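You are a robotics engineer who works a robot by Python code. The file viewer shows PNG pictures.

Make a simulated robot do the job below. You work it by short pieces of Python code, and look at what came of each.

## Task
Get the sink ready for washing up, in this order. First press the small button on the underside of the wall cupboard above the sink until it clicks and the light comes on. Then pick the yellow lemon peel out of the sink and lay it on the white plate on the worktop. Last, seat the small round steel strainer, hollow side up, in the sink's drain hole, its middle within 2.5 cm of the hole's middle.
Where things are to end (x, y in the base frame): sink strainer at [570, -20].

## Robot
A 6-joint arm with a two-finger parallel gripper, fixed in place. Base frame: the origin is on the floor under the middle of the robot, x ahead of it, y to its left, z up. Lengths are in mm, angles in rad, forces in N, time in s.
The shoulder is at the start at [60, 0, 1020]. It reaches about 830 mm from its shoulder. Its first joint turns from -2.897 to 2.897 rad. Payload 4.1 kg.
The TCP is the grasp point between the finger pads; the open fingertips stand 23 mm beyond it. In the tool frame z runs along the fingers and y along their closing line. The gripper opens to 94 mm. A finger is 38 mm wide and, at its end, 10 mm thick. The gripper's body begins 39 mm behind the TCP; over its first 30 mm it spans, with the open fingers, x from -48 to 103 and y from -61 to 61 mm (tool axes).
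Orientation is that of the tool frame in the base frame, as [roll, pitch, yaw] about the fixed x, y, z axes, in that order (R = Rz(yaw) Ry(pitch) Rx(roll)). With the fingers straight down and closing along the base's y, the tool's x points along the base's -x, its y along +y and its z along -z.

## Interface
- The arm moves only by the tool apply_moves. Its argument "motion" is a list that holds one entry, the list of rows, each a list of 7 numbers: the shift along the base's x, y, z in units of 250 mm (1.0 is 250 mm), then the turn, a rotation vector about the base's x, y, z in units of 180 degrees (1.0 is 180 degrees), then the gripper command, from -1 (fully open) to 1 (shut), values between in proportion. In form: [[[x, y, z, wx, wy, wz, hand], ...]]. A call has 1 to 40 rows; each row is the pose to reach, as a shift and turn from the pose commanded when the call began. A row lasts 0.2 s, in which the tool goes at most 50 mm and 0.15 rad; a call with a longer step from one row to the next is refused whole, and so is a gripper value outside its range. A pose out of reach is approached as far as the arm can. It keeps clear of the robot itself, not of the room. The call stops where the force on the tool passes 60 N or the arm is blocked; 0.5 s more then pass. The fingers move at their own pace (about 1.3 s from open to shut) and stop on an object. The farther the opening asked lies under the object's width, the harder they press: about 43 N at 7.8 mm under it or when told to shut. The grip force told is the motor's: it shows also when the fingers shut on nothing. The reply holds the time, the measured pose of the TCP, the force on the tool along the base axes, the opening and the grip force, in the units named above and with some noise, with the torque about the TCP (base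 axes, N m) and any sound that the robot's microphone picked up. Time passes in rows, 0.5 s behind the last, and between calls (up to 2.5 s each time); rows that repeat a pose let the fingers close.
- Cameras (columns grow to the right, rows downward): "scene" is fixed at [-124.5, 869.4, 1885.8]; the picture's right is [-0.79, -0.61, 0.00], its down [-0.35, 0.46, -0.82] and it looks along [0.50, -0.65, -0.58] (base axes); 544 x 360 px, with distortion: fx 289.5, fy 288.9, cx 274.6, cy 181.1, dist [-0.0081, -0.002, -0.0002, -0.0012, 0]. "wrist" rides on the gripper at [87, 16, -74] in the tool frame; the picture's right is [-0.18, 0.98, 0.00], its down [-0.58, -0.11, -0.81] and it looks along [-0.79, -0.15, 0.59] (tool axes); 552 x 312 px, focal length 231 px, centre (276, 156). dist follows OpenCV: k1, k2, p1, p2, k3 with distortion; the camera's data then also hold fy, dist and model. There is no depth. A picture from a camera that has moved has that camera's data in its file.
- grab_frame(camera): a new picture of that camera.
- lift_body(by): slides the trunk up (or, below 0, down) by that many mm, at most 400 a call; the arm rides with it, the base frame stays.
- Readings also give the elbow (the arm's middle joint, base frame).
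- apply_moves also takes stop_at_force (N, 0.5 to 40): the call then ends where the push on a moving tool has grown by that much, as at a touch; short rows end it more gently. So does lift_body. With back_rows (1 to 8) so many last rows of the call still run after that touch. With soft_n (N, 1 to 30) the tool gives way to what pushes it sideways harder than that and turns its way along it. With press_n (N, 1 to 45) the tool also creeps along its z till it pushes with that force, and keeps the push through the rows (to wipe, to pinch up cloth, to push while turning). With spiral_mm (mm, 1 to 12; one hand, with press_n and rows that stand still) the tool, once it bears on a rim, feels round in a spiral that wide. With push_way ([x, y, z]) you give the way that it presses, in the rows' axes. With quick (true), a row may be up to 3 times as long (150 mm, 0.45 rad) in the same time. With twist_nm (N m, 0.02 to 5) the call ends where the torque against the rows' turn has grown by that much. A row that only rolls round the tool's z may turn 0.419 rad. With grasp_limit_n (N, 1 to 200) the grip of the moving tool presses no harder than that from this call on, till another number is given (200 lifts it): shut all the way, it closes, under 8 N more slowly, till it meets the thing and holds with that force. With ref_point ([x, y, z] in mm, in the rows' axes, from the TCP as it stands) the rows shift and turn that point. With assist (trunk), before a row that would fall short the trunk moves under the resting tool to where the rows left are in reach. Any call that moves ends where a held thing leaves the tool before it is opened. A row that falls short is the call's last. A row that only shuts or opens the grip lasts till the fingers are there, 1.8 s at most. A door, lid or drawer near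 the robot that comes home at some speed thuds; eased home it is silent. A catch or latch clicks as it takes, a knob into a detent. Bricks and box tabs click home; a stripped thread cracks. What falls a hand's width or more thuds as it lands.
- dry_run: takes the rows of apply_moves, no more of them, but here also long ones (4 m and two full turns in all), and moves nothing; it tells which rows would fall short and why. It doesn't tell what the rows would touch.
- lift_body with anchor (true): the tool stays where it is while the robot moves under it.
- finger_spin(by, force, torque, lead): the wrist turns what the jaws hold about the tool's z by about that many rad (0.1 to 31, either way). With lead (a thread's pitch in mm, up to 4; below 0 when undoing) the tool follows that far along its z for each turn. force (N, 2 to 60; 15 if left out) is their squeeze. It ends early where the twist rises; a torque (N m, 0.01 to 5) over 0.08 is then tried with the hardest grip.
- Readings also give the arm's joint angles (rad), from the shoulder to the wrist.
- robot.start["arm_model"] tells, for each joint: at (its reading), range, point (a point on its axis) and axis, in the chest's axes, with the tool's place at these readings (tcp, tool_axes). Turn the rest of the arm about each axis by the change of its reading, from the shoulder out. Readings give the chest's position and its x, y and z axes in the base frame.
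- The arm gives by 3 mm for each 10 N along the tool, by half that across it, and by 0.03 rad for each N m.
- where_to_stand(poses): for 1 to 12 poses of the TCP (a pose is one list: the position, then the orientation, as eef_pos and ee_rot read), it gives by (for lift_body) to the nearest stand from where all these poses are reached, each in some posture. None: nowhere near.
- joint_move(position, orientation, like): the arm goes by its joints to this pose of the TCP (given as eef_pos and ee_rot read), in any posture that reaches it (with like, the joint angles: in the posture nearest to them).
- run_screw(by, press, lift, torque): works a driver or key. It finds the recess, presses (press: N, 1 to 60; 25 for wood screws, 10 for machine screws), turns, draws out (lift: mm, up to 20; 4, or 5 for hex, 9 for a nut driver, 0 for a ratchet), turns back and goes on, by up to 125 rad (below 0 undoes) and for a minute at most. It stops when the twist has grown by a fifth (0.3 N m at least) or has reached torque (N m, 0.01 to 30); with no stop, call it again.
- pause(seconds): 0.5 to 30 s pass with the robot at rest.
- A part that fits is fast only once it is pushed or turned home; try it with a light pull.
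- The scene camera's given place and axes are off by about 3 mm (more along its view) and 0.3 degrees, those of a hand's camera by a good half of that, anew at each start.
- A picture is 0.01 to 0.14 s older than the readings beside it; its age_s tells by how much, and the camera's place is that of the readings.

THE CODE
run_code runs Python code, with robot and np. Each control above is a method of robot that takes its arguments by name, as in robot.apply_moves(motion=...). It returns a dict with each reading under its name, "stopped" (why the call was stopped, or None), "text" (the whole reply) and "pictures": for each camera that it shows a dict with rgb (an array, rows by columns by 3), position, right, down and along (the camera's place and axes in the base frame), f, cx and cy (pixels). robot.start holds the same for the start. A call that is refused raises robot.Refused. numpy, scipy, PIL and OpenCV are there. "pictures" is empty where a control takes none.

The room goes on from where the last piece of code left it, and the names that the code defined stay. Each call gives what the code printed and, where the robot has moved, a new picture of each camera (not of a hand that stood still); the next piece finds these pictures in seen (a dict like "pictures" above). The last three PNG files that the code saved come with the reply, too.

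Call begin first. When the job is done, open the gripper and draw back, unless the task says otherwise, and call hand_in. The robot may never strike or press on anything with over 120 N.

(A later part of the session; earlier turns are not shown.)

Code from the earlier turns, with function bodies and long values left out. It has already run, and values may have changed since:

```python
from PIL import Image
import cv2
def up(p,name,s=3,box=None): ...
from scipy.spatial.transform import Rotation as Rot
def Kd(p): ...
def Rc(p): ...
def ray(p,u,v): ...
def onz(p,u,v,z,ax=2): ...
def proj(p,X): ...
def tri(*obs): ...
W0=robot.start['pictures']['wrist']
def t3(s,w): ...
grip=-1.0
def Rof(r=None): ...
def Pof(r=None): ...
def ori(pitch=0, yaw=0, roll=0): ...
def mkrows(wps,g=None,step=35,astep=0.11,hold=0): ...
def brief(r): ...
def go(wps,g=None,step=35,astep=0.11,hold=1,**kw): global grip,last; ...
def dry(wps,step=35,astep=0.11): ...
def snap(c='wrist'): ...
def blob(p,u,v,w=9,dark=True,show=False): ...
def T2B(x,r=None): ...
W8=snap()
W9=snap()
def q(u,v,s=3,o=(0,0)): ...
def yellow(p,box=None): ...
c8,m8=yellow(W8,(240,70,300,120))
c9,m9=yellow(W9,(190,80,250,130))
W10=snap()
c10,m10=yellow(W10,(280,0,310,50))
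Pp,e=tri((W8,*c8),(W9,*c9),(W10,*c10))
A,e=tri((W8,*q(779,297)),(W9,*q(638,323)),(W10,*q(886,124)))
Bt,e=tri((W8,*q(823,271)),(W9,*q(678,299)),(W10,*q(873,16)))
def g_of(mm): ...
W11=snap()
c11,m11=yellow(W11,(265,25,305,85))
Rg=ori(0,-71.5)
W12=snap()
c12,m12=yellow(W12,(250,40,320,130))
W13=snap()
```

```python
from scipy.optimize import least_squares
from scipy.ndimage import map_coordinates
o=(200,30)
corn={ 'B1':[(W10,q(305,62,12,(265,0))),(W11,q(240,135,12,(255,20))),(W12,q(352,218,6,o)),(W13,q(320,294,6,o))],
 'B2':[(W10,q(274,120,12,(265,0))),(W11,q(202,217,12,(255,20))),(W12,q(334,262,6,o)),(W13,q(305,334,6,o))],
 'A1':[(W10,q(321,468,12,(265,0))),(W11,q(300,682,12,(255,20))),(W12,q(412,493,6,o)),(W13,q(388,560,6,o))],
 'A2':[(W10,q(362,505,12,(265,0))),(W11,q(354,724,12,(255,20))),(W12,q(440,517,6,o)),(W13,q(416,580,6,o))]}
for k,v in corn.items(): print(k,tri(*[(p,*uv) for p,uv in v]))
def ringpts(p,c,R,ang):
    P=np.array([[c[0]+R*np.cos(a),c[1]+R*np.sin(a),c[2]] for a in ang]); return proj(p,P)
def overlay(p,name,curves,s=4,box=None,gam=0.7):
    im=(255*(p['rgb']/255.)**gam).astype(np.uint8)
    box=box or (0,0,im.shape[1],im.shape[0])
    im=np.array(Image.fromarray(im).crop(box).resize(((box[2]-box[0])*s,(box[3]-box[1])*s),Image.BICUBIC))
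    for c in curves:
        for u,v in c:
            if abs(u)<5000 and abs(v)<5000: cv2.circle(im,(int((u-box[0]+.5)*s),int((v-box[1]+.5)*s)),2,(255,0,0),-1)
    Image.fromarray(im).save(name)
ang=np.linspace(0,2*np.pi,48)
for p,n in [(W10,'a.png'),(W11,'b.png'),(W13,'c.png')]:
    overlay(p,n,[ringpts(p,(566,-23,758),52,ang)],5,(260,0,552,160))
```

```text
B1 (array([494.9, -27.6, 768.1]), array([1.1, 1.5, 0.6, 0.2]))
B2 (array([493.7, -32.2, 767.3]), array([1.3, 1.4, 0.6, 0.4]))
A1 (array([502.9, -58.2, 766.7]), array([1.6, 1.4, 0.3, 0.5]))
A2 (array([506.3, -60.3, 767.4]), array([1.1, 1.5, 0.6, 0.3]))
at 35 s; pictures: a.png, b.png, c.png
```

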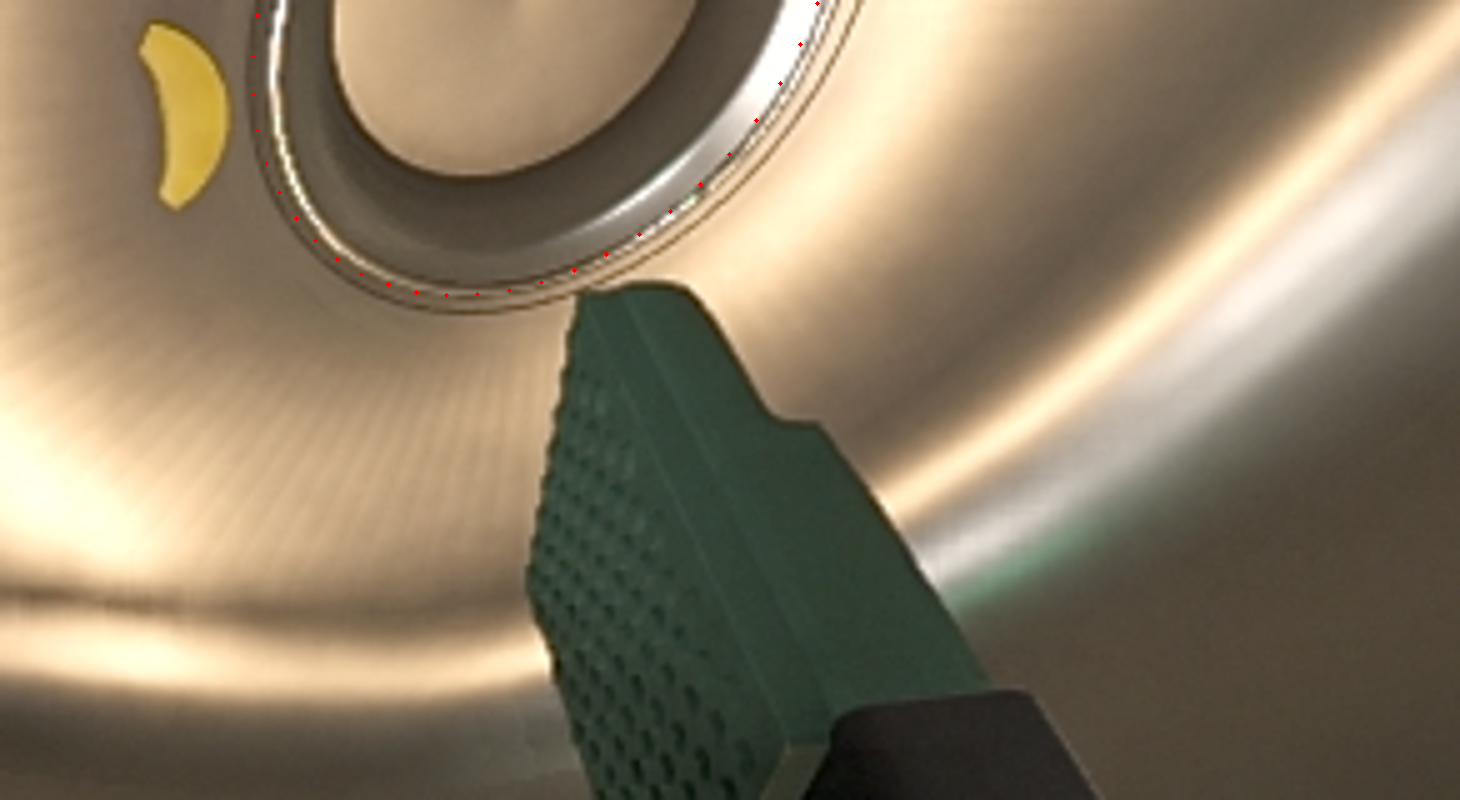

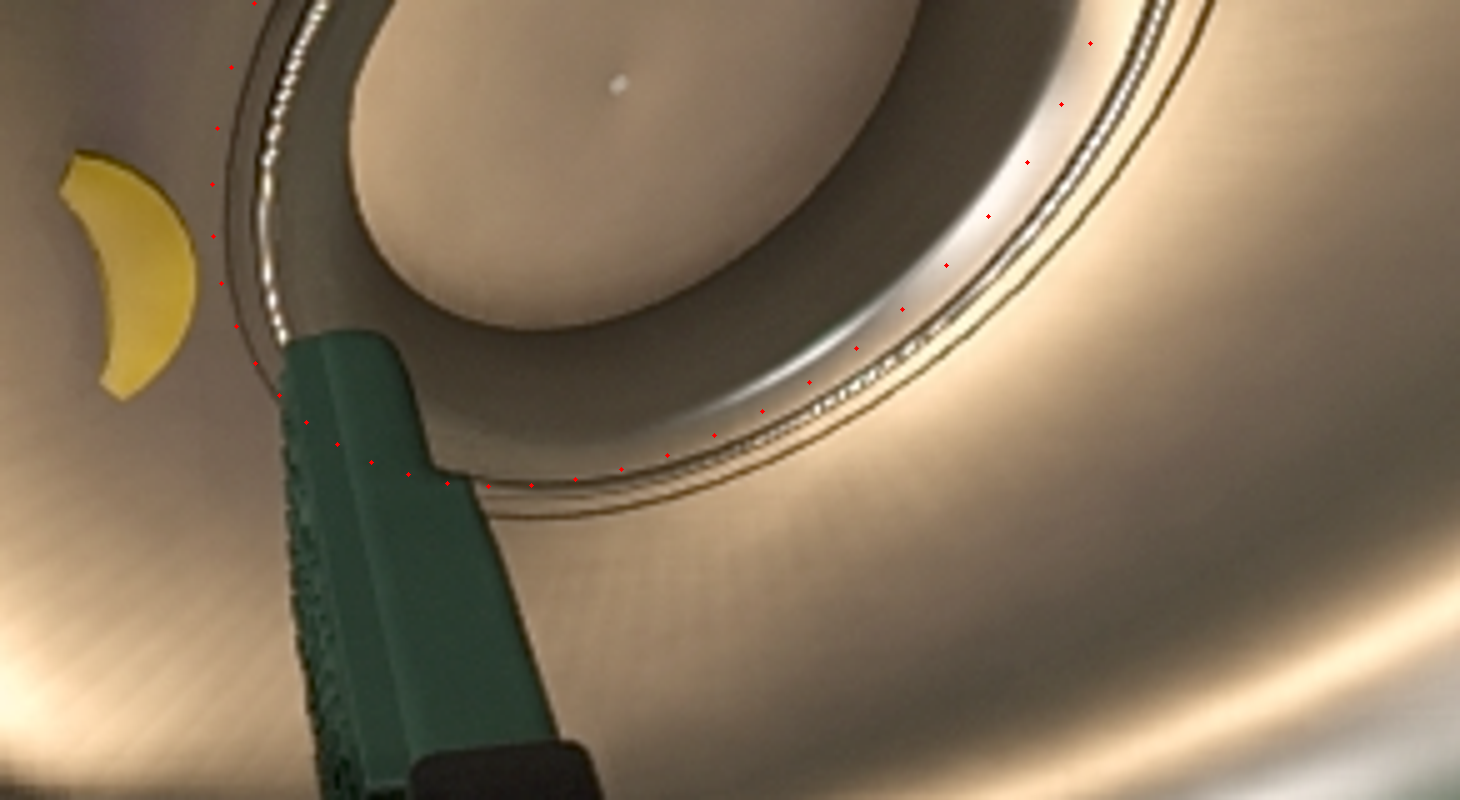

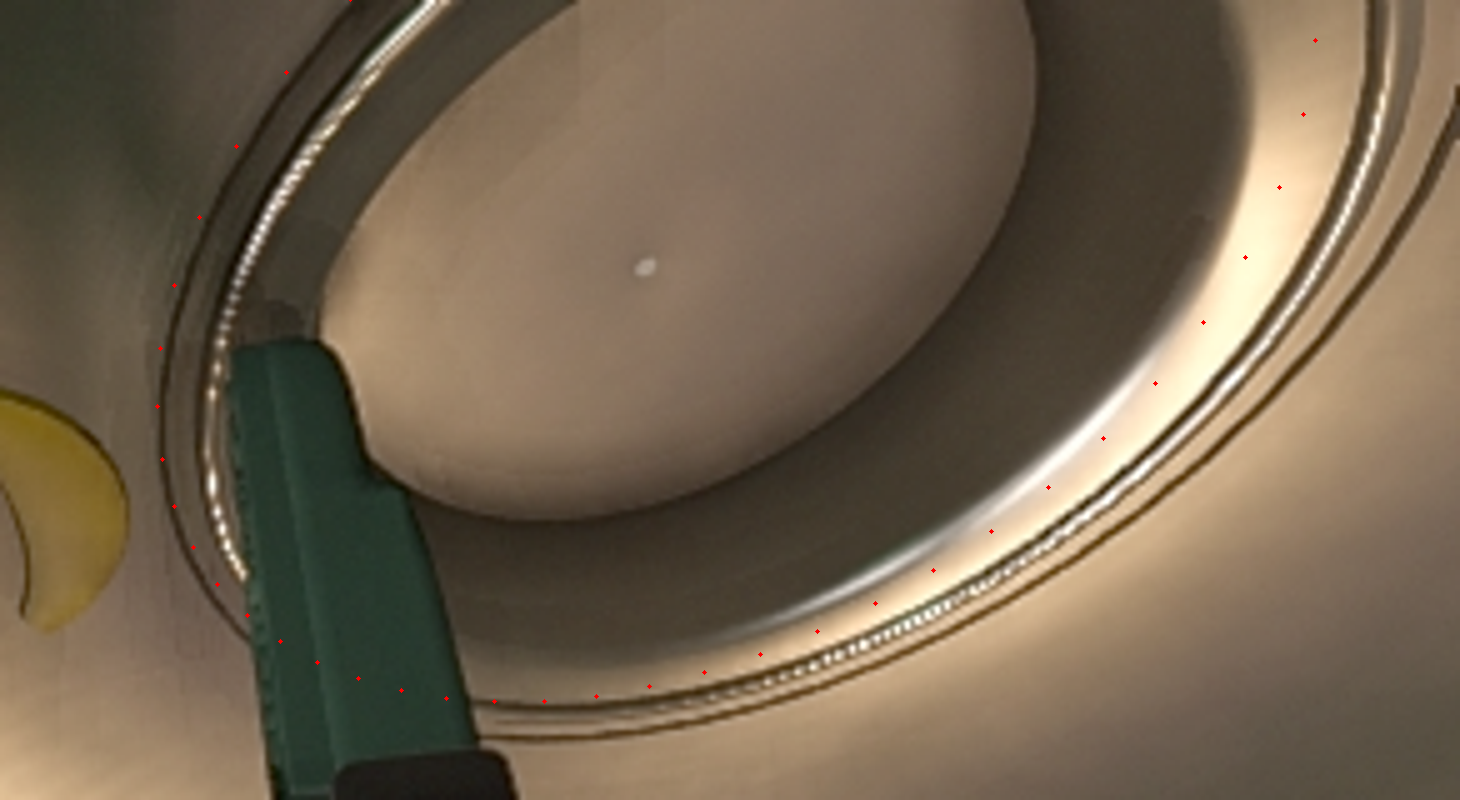

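```python
ob=(260,0)
ring={ 'W10':[q(u,v,5,ob) for u,v in [(251,10),(247,70),(252,135),(272,200),(320,265),(390,303),(470,314),(560,301),(640,270),(720,212),(790,130),(858,8)]],
 'W11':[q(u,v,5,ob) for u,v in [(275,3),(243,90),(226,210),(235,305),(272,390),(500,517),(560,518),(700,490),(850,418),(1000,300),(1120,165),(1210,10)]],
 'W13':[q(u,v,5,ob) for u,v in [(350,3),(260,125),(190,270),(163,430),(180,530),(245,635),(490,737),(580,738),(760,700),(950,625),(1130,510),(1300,355),(1450,110)]],
 'W8':[q(u,v,10,(245,75)) for u,v in [(130,490),(400,245),(690,510),(430,750),(200,665),(620,680)]],
 'W9':[q(u,v,10,(200,85)) for u,v in [(140,450),(370,232),(700,500),(460,727),(230,630),(620,670)]]}
views=dict(W8=W8,W9=W9,W10=W10,W11=W11,W12=W12,W13=W13)
name={id(p):k for k,p in views.items()}
pts={k:[(name[id(p)],uv) for p,uv in v] for k,v in corn.items()}
pts['dot']=[('W8',q(406,463,10,(245,75))),('W9',q(442,443,10,(200,85))),('W11',q(619,84,5,ob)),('W13',q(645,266,5,ob))]
pts['B1']+=[('W8',q(312,160,10,(245,75))),('W9',q(278,148,10,(200,85)))]
pts['A2']+=[('W8',q(146,252,10,(245,75))),('W9',q(124,236,10,(200,85)))]
def adj(p,mount,d):
    R=Rc(p)@Rot.from_rotvec(mount[3:]).as_matrix(); pos=np.array(p['position'])+Rc(p)@mount[:3]+d[:3]
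    R=Rot.from_rotvec(d[3:]).as_matrix()@R
    return dict(p,position=pos,right=R[:,0],down=R[:,1],along=R[:,2])
vk=list(views);pk=list(pts)
def unpack(x):
    return x[:6],{k:x[6+6*i:12+6*i] for i,k in enumerate(vk)},x[6+6*len(vk):10+6*len(vk)],{k:x[10+6*len(vk)+3*i:13+6*len(vk)+3*i] for i,k in enumerate(pk)}
def res(x):
    m,d,c,P=unpack(x);r=[m[:3]/1.7,m[3:]/0.003]
    V={k:adj(views[k],m,d[k]) for k in vk}
    for k in vk: r+=[d[k][:3]/1.0,d[k][3:]/0.003]
    for k in pk:
        for vn,uv in pts[k]: r.append((proj(V[vn],P[k])[0]-uv)/0.4)
    for vn,l in ring.items():
        for uv in l:
            X=onz(V[vn],*uv,c[2]); dist=np.linalg.norm(X-V[vn]['position'])
            r.append([(np.linalg.norm(X[:2]-c[:2])-c[3])/(dist/231*0.5)])
    return np.concatenate(r)
x0=np.concatenate([np.zeros(6+6*len(vk)),[566,-23,760,54]]+[tri(*[(views[v],*uv) for v,uv in pts[k]])[0] for k in pk])
s=least_squares(res,x0,x_scale='jac');m,d,c,P=unpack(s.x)
cov=np.linalg.inv(s.jac.T@s.jac);sd=np.sqrt(np.diag(cov))
print(s.cost,len(s.fun),'mount',m[:3],m[3:]*1000,'ring',c,unpack(sd)[2]);print(P);print({k:(v[:3],v[3:]*1000) for k,v in d.items()})
```

```text
21.60702383029489 139 mount [-0.8  1.5  1.1] [-1.1  2.4  2.2] ring [570.  -24.1 762.1  56.1] [1.3 1.3 2.2 0.4]
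{'B1': array([494.8, -30.1, 767.6]), 'B2': array([493.7, -34.6, 767.2]), 'A1': array([503.1, -61.1, 766.2]), 'A2': array([506.4, -63.4, 766.6]), 'dot': array([571.2, -24.8, 735.9])}
{'W8': (array([ 0.3,  0. , -0.2]), array([ 0. , -0.7, -0.5])), 'W9': (array([0.3, 0.2, 0.2]), array([ 0.5, -1.3,  0.7])), 'W10': (array([ 0.6, -0.1,  0.4]), array([-0.3, -0.7,  1.4])), 'W11': (array([-1.4, -0. ,  0. ]), array([ 0.5, -0.1, -1.1])), 'W12': (array([ 0.6,  0.2, -0.2]), array([ 0.3, -0.5,  0.1])), 'W13': (array([-0.2, -0.3, -0.3]), array([ 0.6, -1. , -0.2]))}
at 35 s; pictures: none, as the robot has not moved
```

```python
Rt=ori(0,-71)*Rot.from_euler('x',4,degrees=True)
tipc=np.array([0,0,23.])
tg=np.array([505.7,-45.5,770])-Rt.apply(tipc)
r=go([(Pof()+[0,0,5],None)],step=5,hold=0)
r=go([(tg,Rt)],g=g_of(26),step=5,astep=0.04,hold=4); print('tip',T2B(tipc))
W14=snap(); overlay(W14,'a.png',[],6,(200,30,370,170))
r=robot.pause(seconds=1.0);last=r;print(r['text'])
```

```text
t 35.3 pos [509.1, -47.5, 791.9] rot [-3.138, 0.003, 1.892] F [-0.9, -0.1, 0.8] T [-0.01, 0.01, 0.0] gap 31.6 0.1 
  q [0.105, 0.724, 0.0, 1.827, -0.007, 0.592, 1.152] elbow [295.0, -24.8, 1228.7] trunk [-450.0, 140.0] stopped None
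  > joints allow a turn about the tool's z of: [1.745, -4.014]
t 36.6 pos [507.8, -46.1, 794.5] rot [-3.076, -0.001, 1.911] F [0.1, -0.1, 0.6] T [0.0, -0.02, 0.0] gap 25.8 0.0 
  q [0.093, 0.744, 0.0, 1.789, -0.044, 0.67, 1.175] elbow [297.1, -24.1, 1225.8] trunk [-450.0, 140.0] stopped None
  > mean force: [-0.59, 0.42, -0.13]
  > joints allow a turn about the tool's z of: [1.745, -4.189]
tip [506.4 -46.6 771.5]
time: 37.6
eef_pos: [507.8, -46.1, 794.5]
ee_rot: [-3.076, -0.001, 1.911]
contact_force: [0.1, -0.2, 0.6]
mean force: [-0.06, 0.05, -0.27]
torque: [-0.02, -0.01, -0.01]
finger_gap: 25.8
finger_force: 0.1
joint angles: [0.093, 0.744, 0.0, 1.789, -0.044, 0.67, 1.175]
elbow: [297.1, -24.1, 1225.8]
trunk travel left (down, up): [-450.0, 140.0]
chest position: [0.7, -0.2, 1020.6]
chest axes: [[1.0, 0.0, 0.0], [0.0, 1.0, 0.0], [0.0, 0.0, 1.0]]
at 38 s; pictures: scene, wrist, a.png
```

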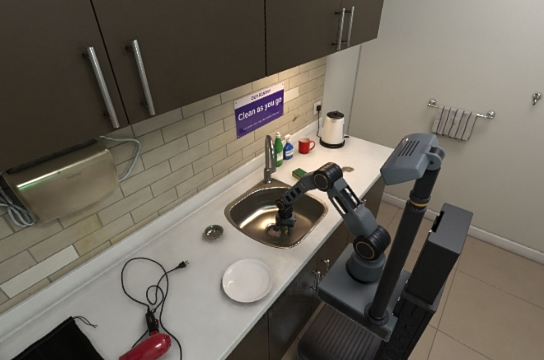

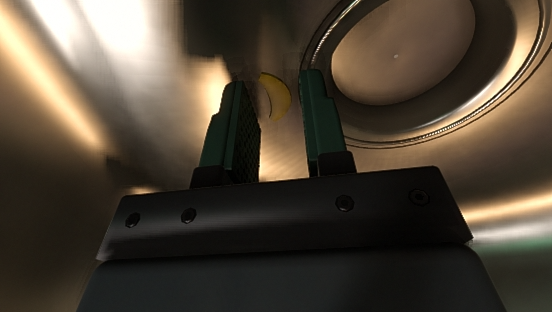

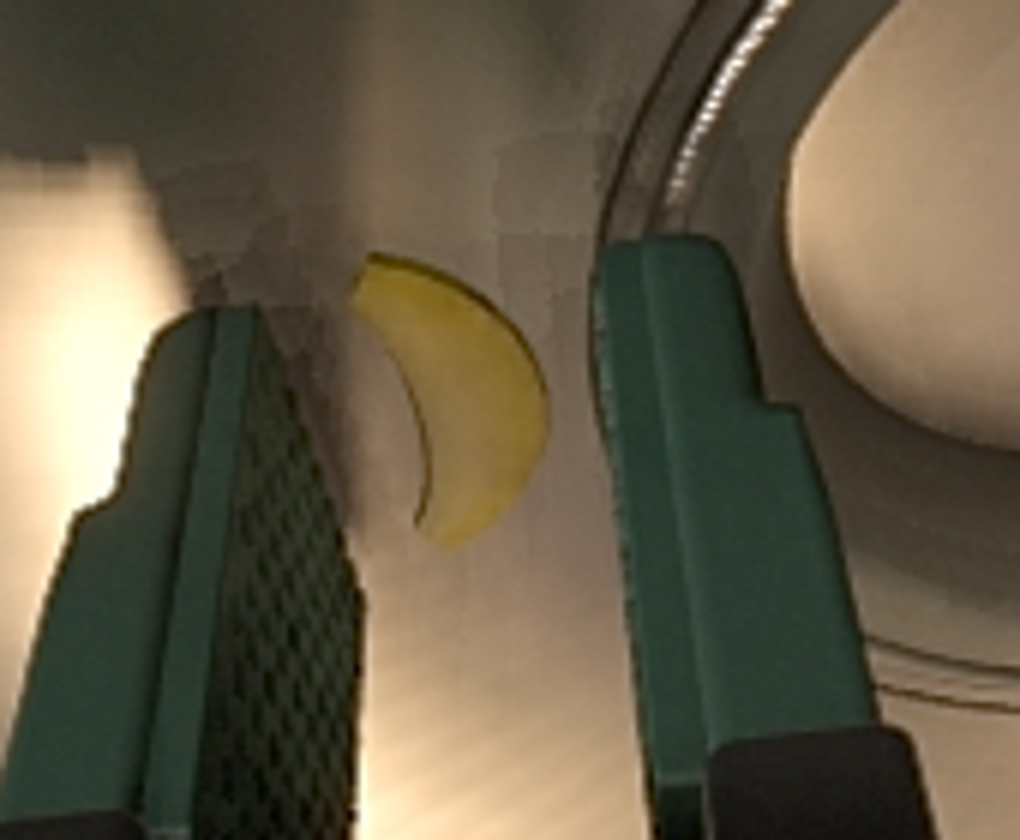

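```python
r=go([(Pof()+[0,0,-12],None)],step=0.8,hold=0,stop_at_force=3); print('tip',T2B(tipc))
def still(n,g=None,**kw):
    global last,grip
    g=grip if g is None else g
    r=robot.apply_moves(motion=[[[0,0,0,0,0,0,float(g)]]*n],**kw); grip=g; last=r; brief(r); return r
r=still(6,press_n=6); print('tip',T2B(tipc))
def meanFT(n=5):
    F=[];T=[];Ps=[]
    for i in range(n):
        r=robot.pause(seconds=0.5);F.append(r['contact_force']);T.append(r['torque']);Ps.append(r['eef_pos'])
    F=np.mean(F,0);T=np.mean(T,0);Ri=Rof(r).inv()
    print('F tool',Ri.apply(F),'T tool Nmm',Ri.apply(T)*1000,'pos',np.mean(Ps,0));return F,T
meanFT()
W15=snap(); overlay(W15,'a.png',[],6,(200,30,370,170))
```

```text
t 40.4 pos [506.7, -45.5, 787.1] rot [-3.076, -0.001, 1.911] F [0.0, 0.6, 0.9] T [0.04, 0.04, 0.0] gap 25.8 0.2 
  q [0.091, 0.759, 0.0, 1.785, -0.045, 0.658, 1.176] elbow [301.9, -22.1, 1222.2] trunk [-450.0, 140.0] stopped stopped in row 11: the force on the tool changed by as much as was asked; the commanded pose now lies on the row's line, as far along as the tool got
  > joints allow a turn about the tool's z of: [1.745, -4.189]
  > stopped in row 11: the force on the tool changed by as much as was asked; the commanded pose now lies on the row's line, as far along as the tool got
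tip [505.3 -46.  764.1]
t 41.8 pos [506.9, -45.5, 786.9] rot [-3.069, -0.006, 1.911] F [-0.4, -1.0, 7.9] T [0.09, 0.21, 0.0] gap 25.9 0.8 
  q [0.093, 0.763, 0.0, 1.78, -0.04, 0.667, 1.171] elbow [301.6, -23.3, 1221.2] trunk [-450.0, 140.0] stopped None
  > mean force: [-0.25, -0.09, 5.63]
  > joints allow a turn about the tool's z of: [1.745, -4.189]
tip [505.3 -45.9 764. ]
F tool [-0.2 -1.3 -7.4] T tool Nmm [152.6 131.9 -12.7] pos [506.9 -45.6 786.9]
at 44 s; pictures: scene, wrist, a.png
```

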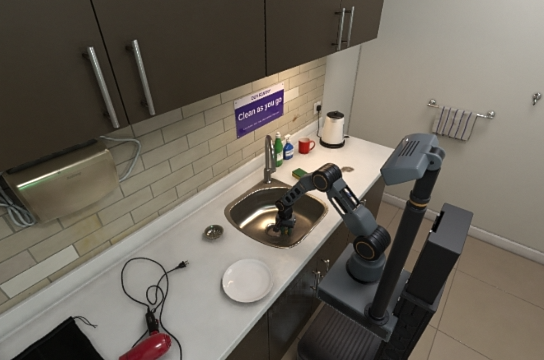

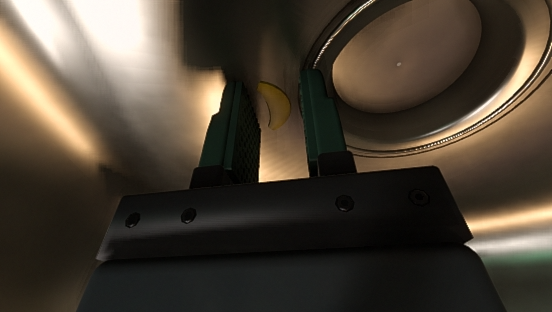

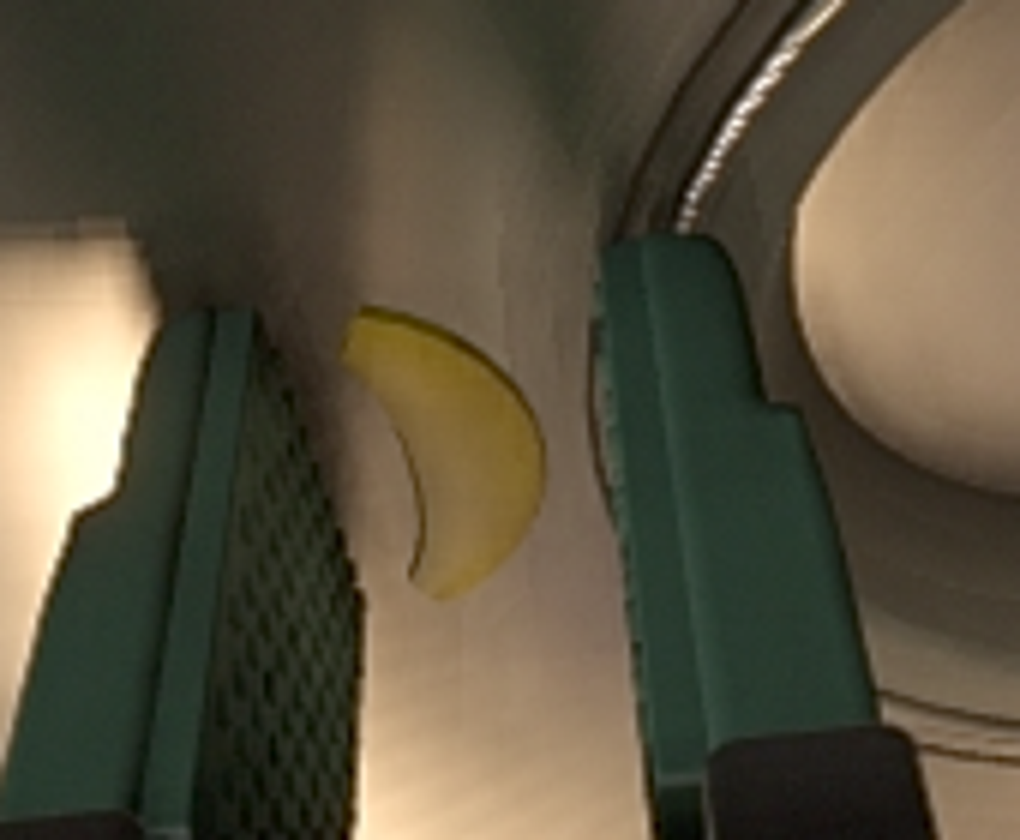

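```python
def probe(t,pitch=0):
    Rt=ori(0,-71)*Rot.from_euler('xy',[t,pitch],degrees=True)
    tg=np.array([505.3,-46,768])-Rt.apply(tipc)
    go([(Pof()+[0,0,5],None)],step=5,hold=0)
    go([(tg,Rt)],step=5,astep=0.04,hold=2); print('tip',T2B(tipc))
    go([(Pof()+[0,0,-12],None)],step=0.8,hold=0,stop_at_force=3); print('tip',T2B(tipc))
    still(6,press_n=6); print('tip',T2B(tipc))
    F,T=meanFT(); Ri=Rof().inv();F=Ri.apply(F);T=Ri.apply(T)*1000
    print('contact x,y',(T[1]-23*F[0])/-F[2],(T[0]+23*F[1])/F[2])
probe(8)
W16=snap(); overlay(W16,'a.png',[],6,(200,30,370,170))
```

```text
t 44.9 pos [507.2, -45.2, 790.0] rot [-3.071, -0.004, 1.911] F [0.5, 0.2, -0.2] T [0.0, 0.0, -0.02] gap 25.8 0.0 
  q [0.093, 0.756, 0.0, 1.784, -0.042, 0.667, 1.173] elbow [298.3, -23.7, 1221.5] trunk [-450.0, 140.0] stopped None
  > joints allow a turn about the tool's z of: [1.745, -4.189]
t 45.7 pos [508.7, -46.3, 789.5] rot [-3.006, 0.001, 1.901] F [-0.1, 0.8, 0.7] T [0.0, 0.0, 0.01] gap 25.8 0.1 
  q [0.08, 0.784, 0.0, 1.728, -0.08, 0.756, 1.222] elbow [306.5, -19.0, 1214.8] trunk [-450.0, 140.0] stopped None
  > mean force: [0.09, -0.04, 0.06]
  > joints allow a turn about the tool's z of: [1.745, -4.189]
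tip [505.8 -47.3 766.7]
t 47.0 pos [508.1, -47.7, 787.9] rot [-3.008, 0.001, 1.901] F [0.4, -0.5, 0.3] T [-0.02, -0.03, 0.02] gap 25.8 0.1 
  q [0.08, 0.785, 0.0, 1.733, -0.08, 0.749, 1.222] elbow [305.9, -20.7, 1216.8] trunk [-450.0, 140.0] stopped stopped in row 4: the force on the tool changed by as much as was asked; the commanded pose now lies on the row's line, as far along as the tool got
  > joints allow a turn about the tool's z of: [1.745, -4.189]
  > stopped in row 4: the force on the tool changed by as much as was asked; the commanded pose now lies on the row's line, as far along as the tool got
tip [505.2 -48.7 765.1]
t 48.4 pos [508.1, -47.8, 787.8] rot [-3.011, -0.001, 1.9] F [-0.6, 0.0, 5.2] T [0.12, -0.03, -0.03] gap 25.7 0.0 
  q [0.08, 0.785, 0.0, 1.733, -0.077, 0.745, 1.218] elbow [308.1, -21.0, 1218.0] trunk [-450.0, 140.0] stopped None
  > mean force: [-1.43, -0.36, 5.84]
  > joints allow a turn about the tool's z of: [1.745, -4.189]
tip [505.3 -48.7 765. ]
F tool [ 0.2 -1.9 -4.9] T tool Nmm [-77.6  62.2  11.8] pos [508.2 -47.8 787.8]
contact x,y 11.831494446789321 24.869303417442286
at 51 s; pictures: scene, wrist, a.png
```

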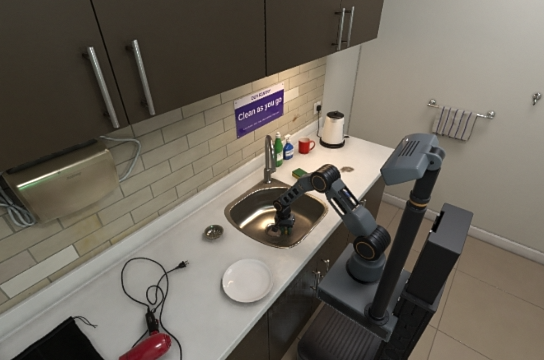

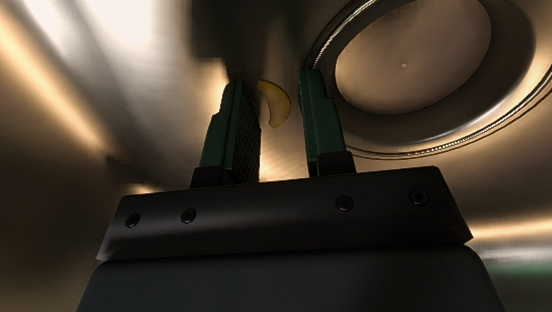

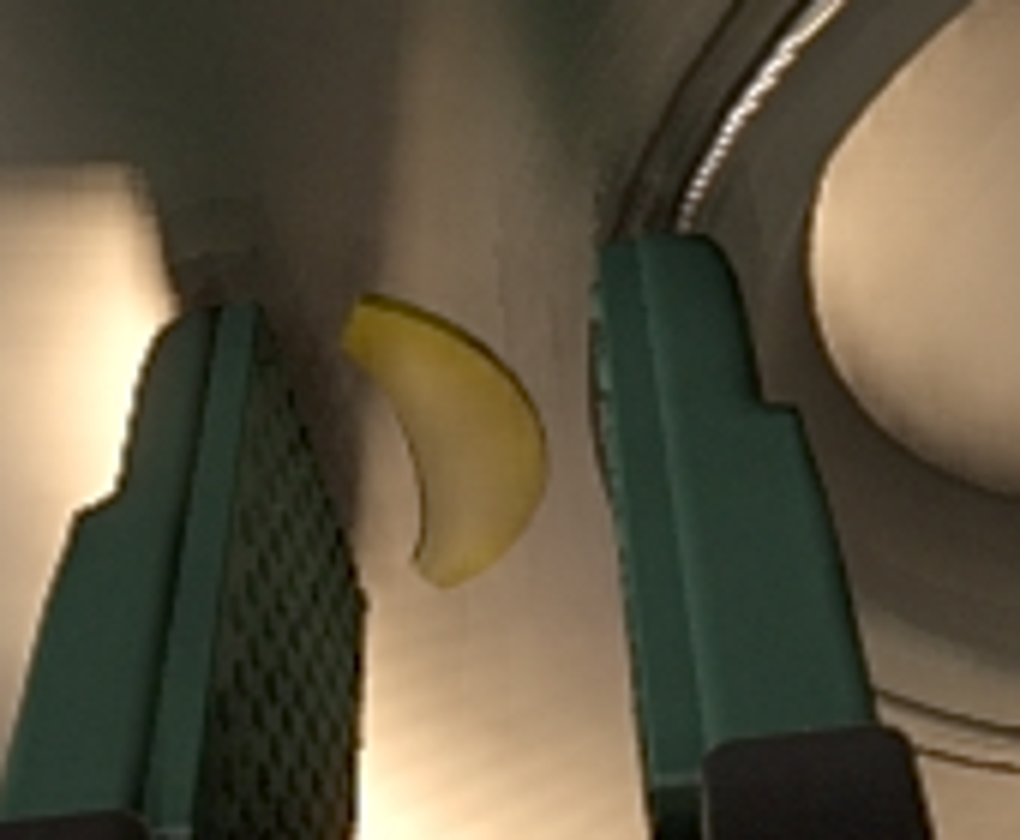

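```python
Rt=ori(0,-71)*Rot.from_euler('xy',[4.4,0],degrees=True)
tg=np.array([505.3,-45.5,769])-Rt.apply(tipc)
go([(Pof()+[0,0,5],None)],step=5,hold=0)
go([(tg,Rt)],step=5,astep=0.04,hold=2); print('tip',T2B(tipc))
go([(Pof()+[0,0,-12],None)],step=0.8,hold=0,stop_at_force=3); print('tip',T2B(tipc))
still(4,press_n=2); print('tip',T2B(tipc))
W17=snap(); overlay(W17,'a.png',[],6,(200,30,370,170))
still(8,g=1.0,grasp_limit_n=8); print('tip',T2B(tipc))
W18=snap(); overlay(W18,'b.png',[],6,(200,30,370,170))
```

```text
t 51.5 pos [509.1, -46.0, 792.1] rot [-3.009, 0.002, 1.902] F [1.2, 0.5, 0.4] T [0.01, 0.02, 0.01] gap 25.9 0.0 
  q [0.08, 0.777, 0.0, 1.733, -0.079, 0.756, 1.222] elbow [302.6, -20.7, 1217.8] trunk [-450.0, 140.0] stopped None
  > joints allow a turn about the tool's z of: [1.745, -4.189]
t 52.3 pos [506.0, -43.6, 791.4] rot [-3.055, -0.001, 1.903] F [0.7, -0.5, 0.1] T [0.02, 0.01, 0.03] gap 25.9 0.0 
  q [0.087, 0.756, 0.0, 1.777, -0.056, 0.689, 1.197] elbow [302.0, -19.2, 1221.8] trunk [-450.0, 140.0] stopped None
  > mean force: [0.23, 0.26, -0.2]
  > joints allow a turn about the tool's z of: [1.745, -4.189]
tip [504.1 -44.2 768.5]
t 54.3 pos [505.4, -46.0, 787.5] rot [-3.055, -0.001, 1.903] F [-0.2, -0.1, 0.2] T [0.0, -0.04, 0.0] gap 25.9 0.0 
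  q [0.087, 0.763, 0.0, 1.777, -0.056, 0.681, 1.197] elbow [300.7, -23.2, 1219.2] trunk [-450.0, 140.0] stopped stopped in row 7: the force on the tool changed by as much as was asked; the commanded pose now lies on the row's line, as far along as the tool got
  > joints allow a turn about the tool's z of: [1.745, -4.189]
  > stopped in row 7: the force on the tool changed by as much as was asked; the commanded pose now lies on the row's line, as far along as the tool got
tip [503.5 -46.6 764.6]
t 55.2 pos [505.1, -42.3, 786.6] rot [-3.057, -0.002, 1.903] F [-0.4, -0.4, 2.0] T [0.06, -0.05, -0.01] gap 25.9 0.2 
  q [0.086, 0.763, 0.0, 1.78, -0.052, 0.679, 1.197] elbow [300.7, -23.2, 1219.2] trunk [-450.0, 140.0] stopped None
  > mean force: [-0.2, -0.48, 1.92]
  > joints allow a turn about the tool's z of: [1.745, -4.189]
tip [503.2 -42.9 763.7]
t 58.4 pos [504.8, -42.4, 787.1] rot [-3.058, -0.001, 1.901] F [0.4, 0.5, 3.4] T [0.01, 0.01, 0.0] gap 3.2 14.6 
  q [0.087, 0.761, 0.0, 1.782, -0.051, 0.677, 1.194] elbow [300.3, -22.1, 1218.4] trunk [-450.0, 140.0] stopped None
  > mean force: [0.22, 0.0, 3.91]
  > joints allow a turn about the tool's z of: [1.745, -4.189]
tip [503.  -43.  764.2]
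at 59 s; pictures: scene, wrist, a.png, b.png
```

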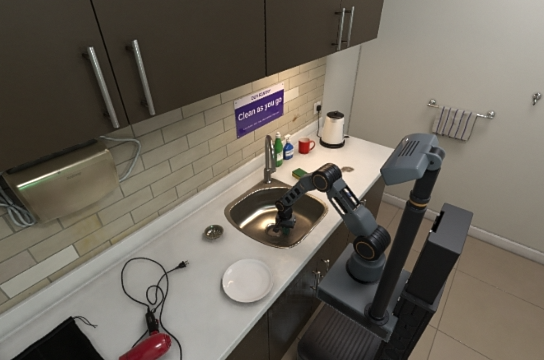

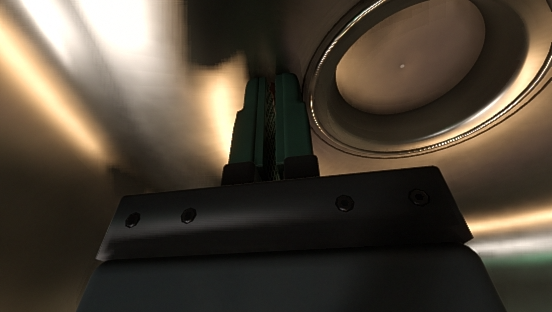

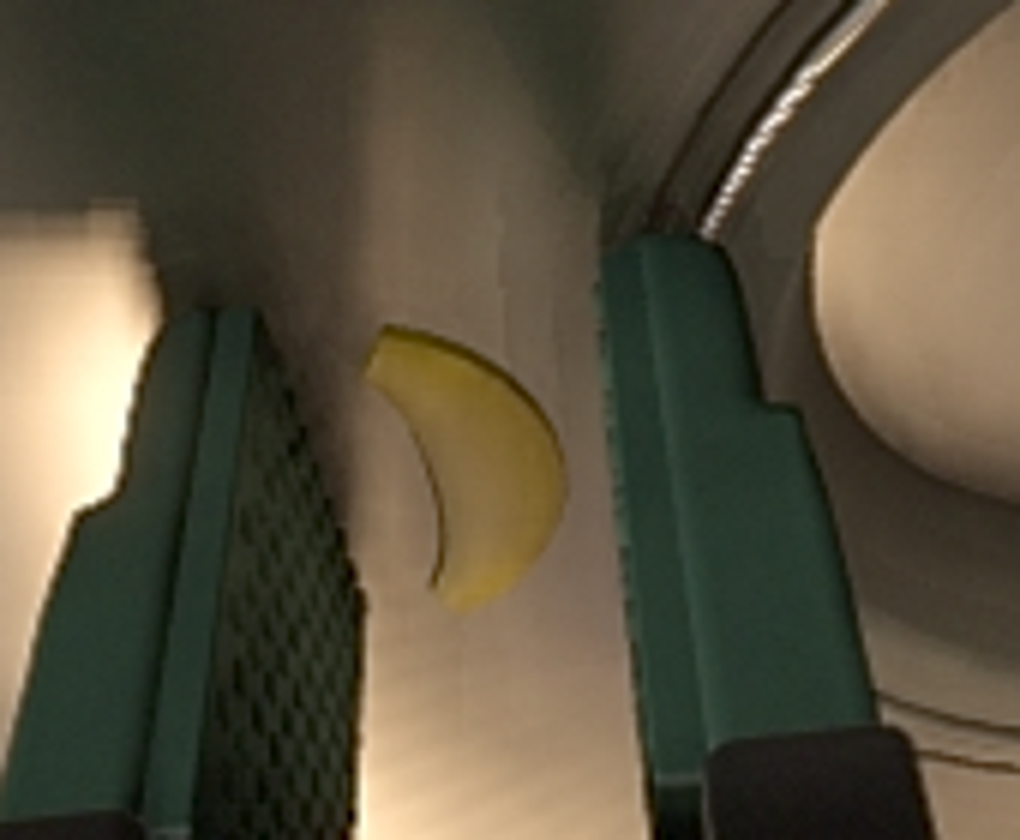

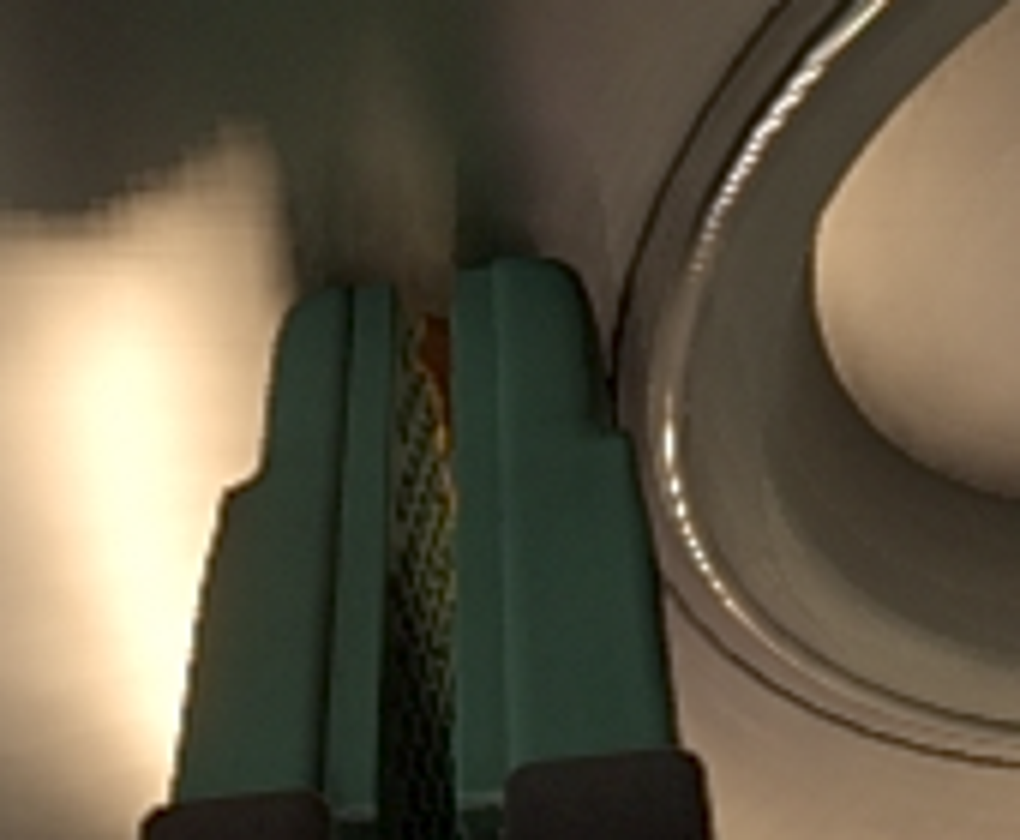

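```python
go([(Pof()+[0,0,30],None)],step=4,hold=2)
W19=snap(); overlay(W19,'a.png',[],6,(200,10,370,170),gam=0.55)
up(snap('scene'),'b.png',10,(250,185,330,255))
```

```text
t 61.5 pos [506.2, -45.4, 816.6] rot [-3.058, -0.001, 1.901] F [-0.2, 0.7, 0.1] T [0.0, -0.01, 0.01] gap 3.3 10.8 
  q [0.086, 0.695, 0.0, 1.789, -0.047, 0.737, 1.192] elbow [286.6, -18.5, 1239.4] trunk [-450.0, 140.0] stopped None
  > mean force: [-0.21, -0.59, 0.1]
  > joints allow a turn about the tool's z of: [1.745, -4.189]
at 62 s; pictures: scene, wrist, a.png, b.png
```

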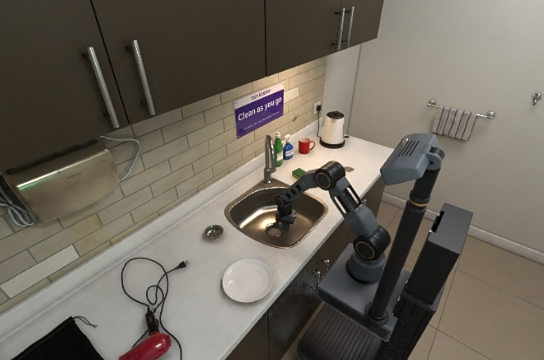

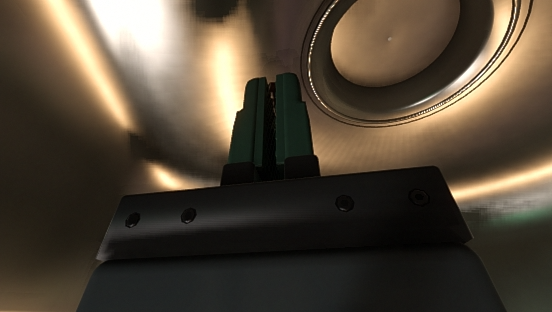

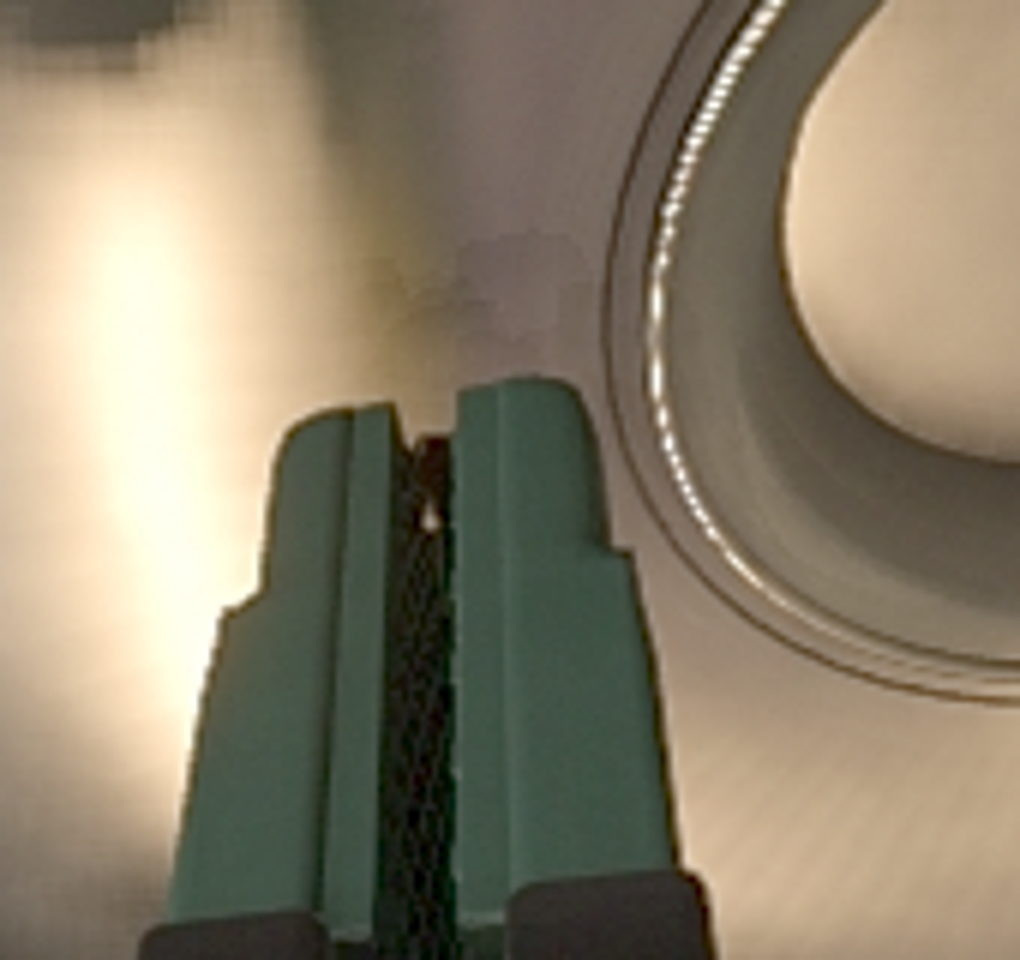

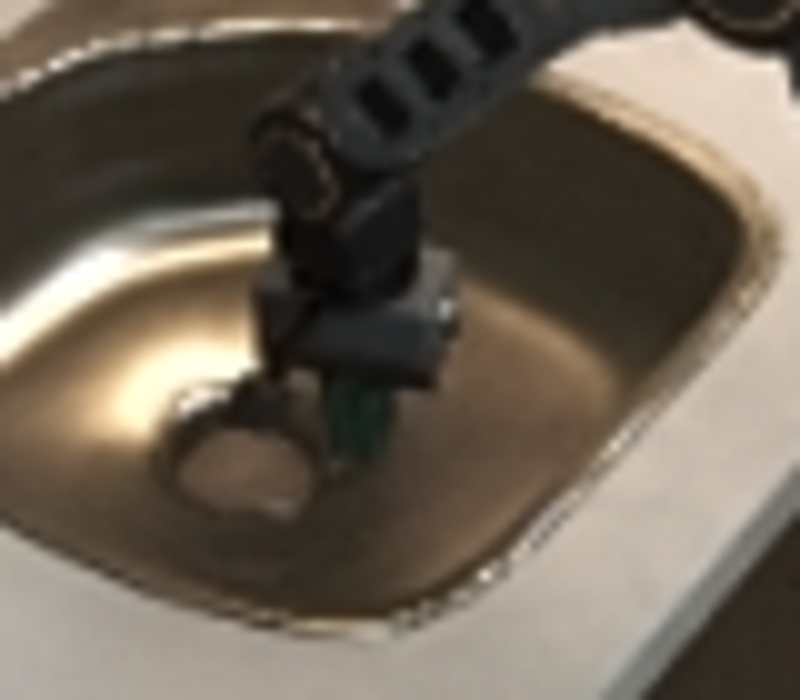

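```python
go([((490,-30,900),ori(0,-71)),((450,30,1010),ori(0,-45)),((350,300,1040),ori(0,20))],step=25,astep=0.09,hold=2)
W20=snap(); overlay(W20,'a.png',[],3)
up(snap('scene'),'b.png',5,(180,170,360,330))
```

```text
t 70.1 pos [348.5, 301.2, 1039.9] rot [3.141, -0.002, -2.791] F [0.4, -0.5, 0.7] T [0.05, 0.0, 0.01] gap 3.3 10.6 
  q [-0.808, 0.19, 0.0, 1.794, 0.0, 1.157, 0.457] elbow [123.4, 69.9, 1320.6] trunk [-450.0, 140.0] stopped None
  > mean force: [-0.4, 0.49, 0.24]
  > joints allow a turn about the tool's z of: [2.443, -3.316]
at 71 s; pictures: scene, wrist, a.png, b.png
```

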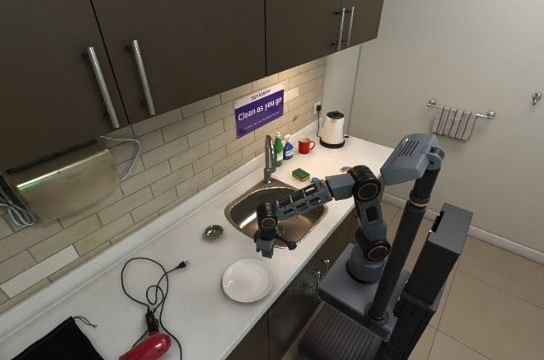

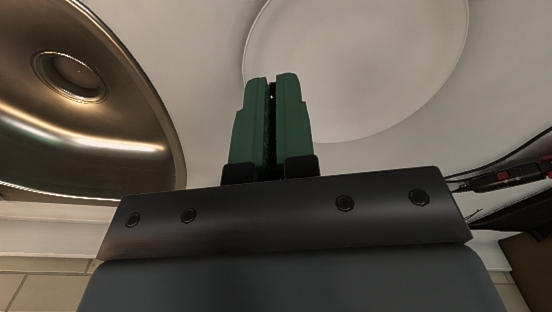

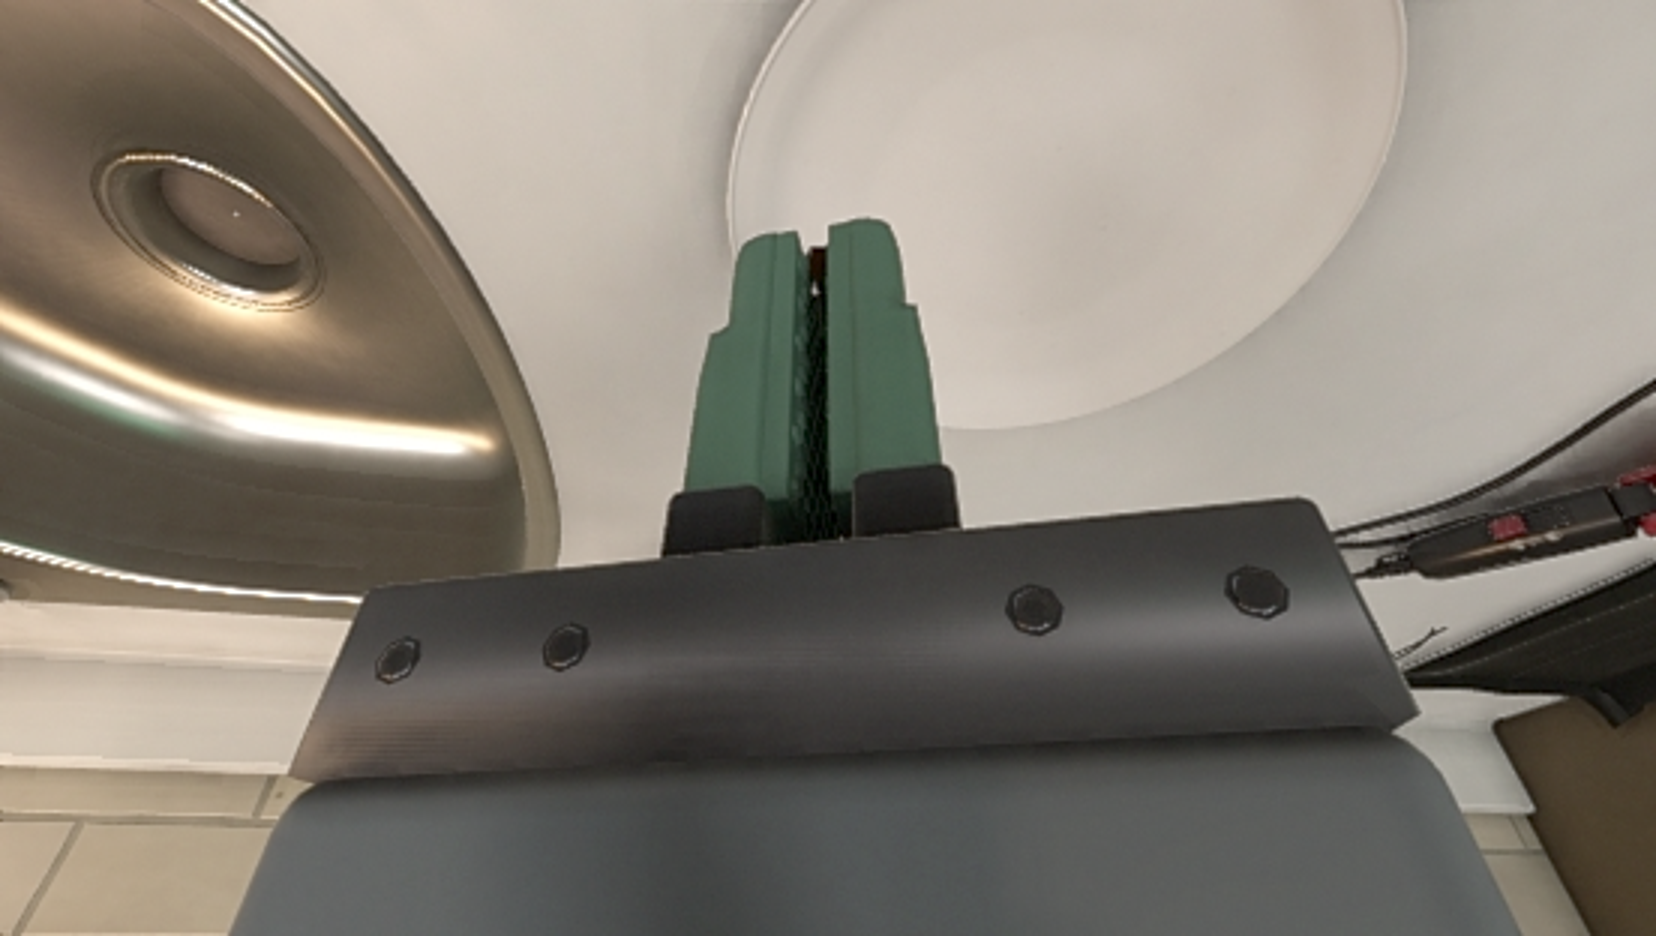

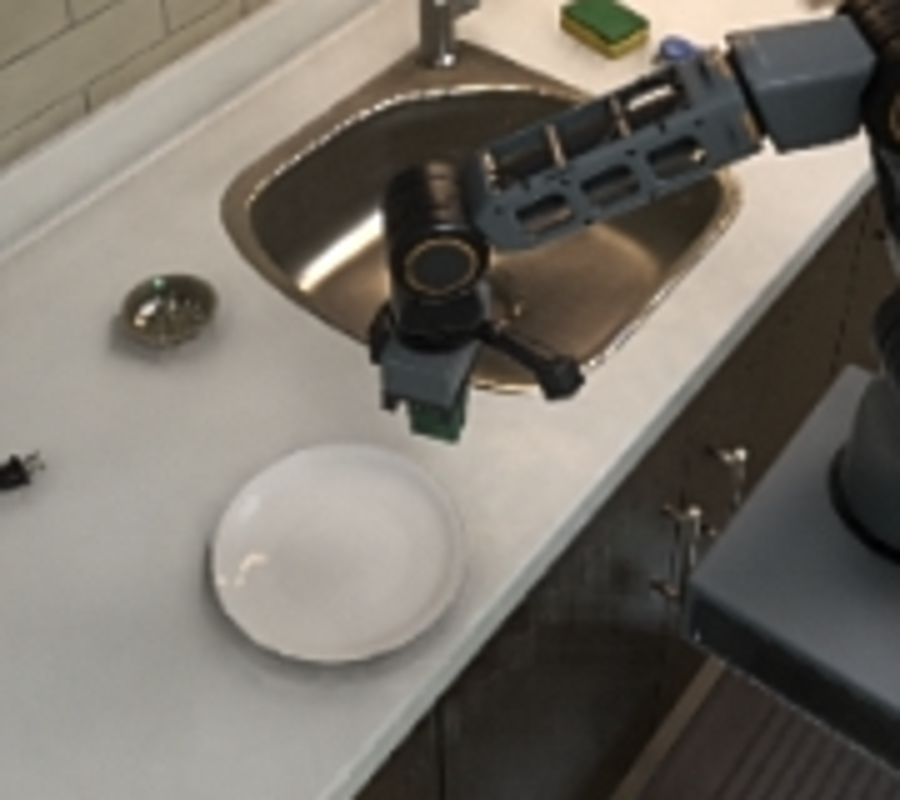

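```python
def fitcirc(obs,x0):
    def f(x):
        return np.array([np.linalg.norm(onz(p,*uv,x[2])[:2]-x[:2])-x[3] for p,l in obs for uv in l])
    s=least_squares(f,x0);return s.x,np.sqrt(np.mean(s.fun**2))
S2=seen['scene']
pl,e=fitcirc([(W20,[q(u,v) for u,v in [(805,2),(750,95),(728,190),(990,430),(1150,392),(1300,280),(1385,150),(1407,30)]]),
 (S2,[q(u,v,5,(180,170)) for u,v in [(212,565),(250,478),(345,443),(430,470),(467,540),(430,622),(330,661),(245,632)]])],[390,375,925,105]);print(pl,e)
go([((pl[0],pl[1],pl[2]+40),ori(0,20))],step=25,hold=2)
W21=snap(); overlay(W21,'a.png',[],2)
go([(Pof()+[0,0,-50],None)],step=1.3,hold=0,stop_at_force=2.5); print('tip',T2B(tipc))
```

```text
[389.6 375.4 919.8  99.9] 2.164711957528794
t 75.4 pos [387.6, 376.6, 957.6] rot [3.14, -0.001, -2.792] F [-0.3, 0.8, 0.3] T [0.01, 0.01, 0.0] gap 3.3 10.9 
  q [-0.852, 0.531, 0.0, 1.564, 0.002, 1.051, 0.501] elbow [184.5, 143.8, 1271.3] trunk [-450.0, 140.0] stopped None
  > mean force: [0.15, 0.46, -0.25]
  > joints allow a turn about the tool's z of: [2.443, -3.491]
t 81.4 pos [390.4, 375.9, 932.0] rot [3.139, 0.001, -2.792] F [-0.4, -0.9, 2.4] T [0.02, -0.01, -0.06] gap 3.3 11.0 
  q [-0.848, 0.571, 0.0, 1.581, 0.002, 0.99, 0.497] elbow [194.5, 147.6, 1260.2] trunk [-450.0, 140.0] stopped stopped in row 24: the force on the tool changed by as much as was asked; the commanded pose now lies on the row's line, as far along as the tool got
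  > joints allow a turn about the tool's z of: [2.443, -3.491]
  > stopped in row 24: the force on the tool changed by as much as was asked; the commanded pose now lies on the row's line, as far along as the tool got
tip [390.4 376.  909. ]
at 81 s; pictures: scene, wrist, a.png
```

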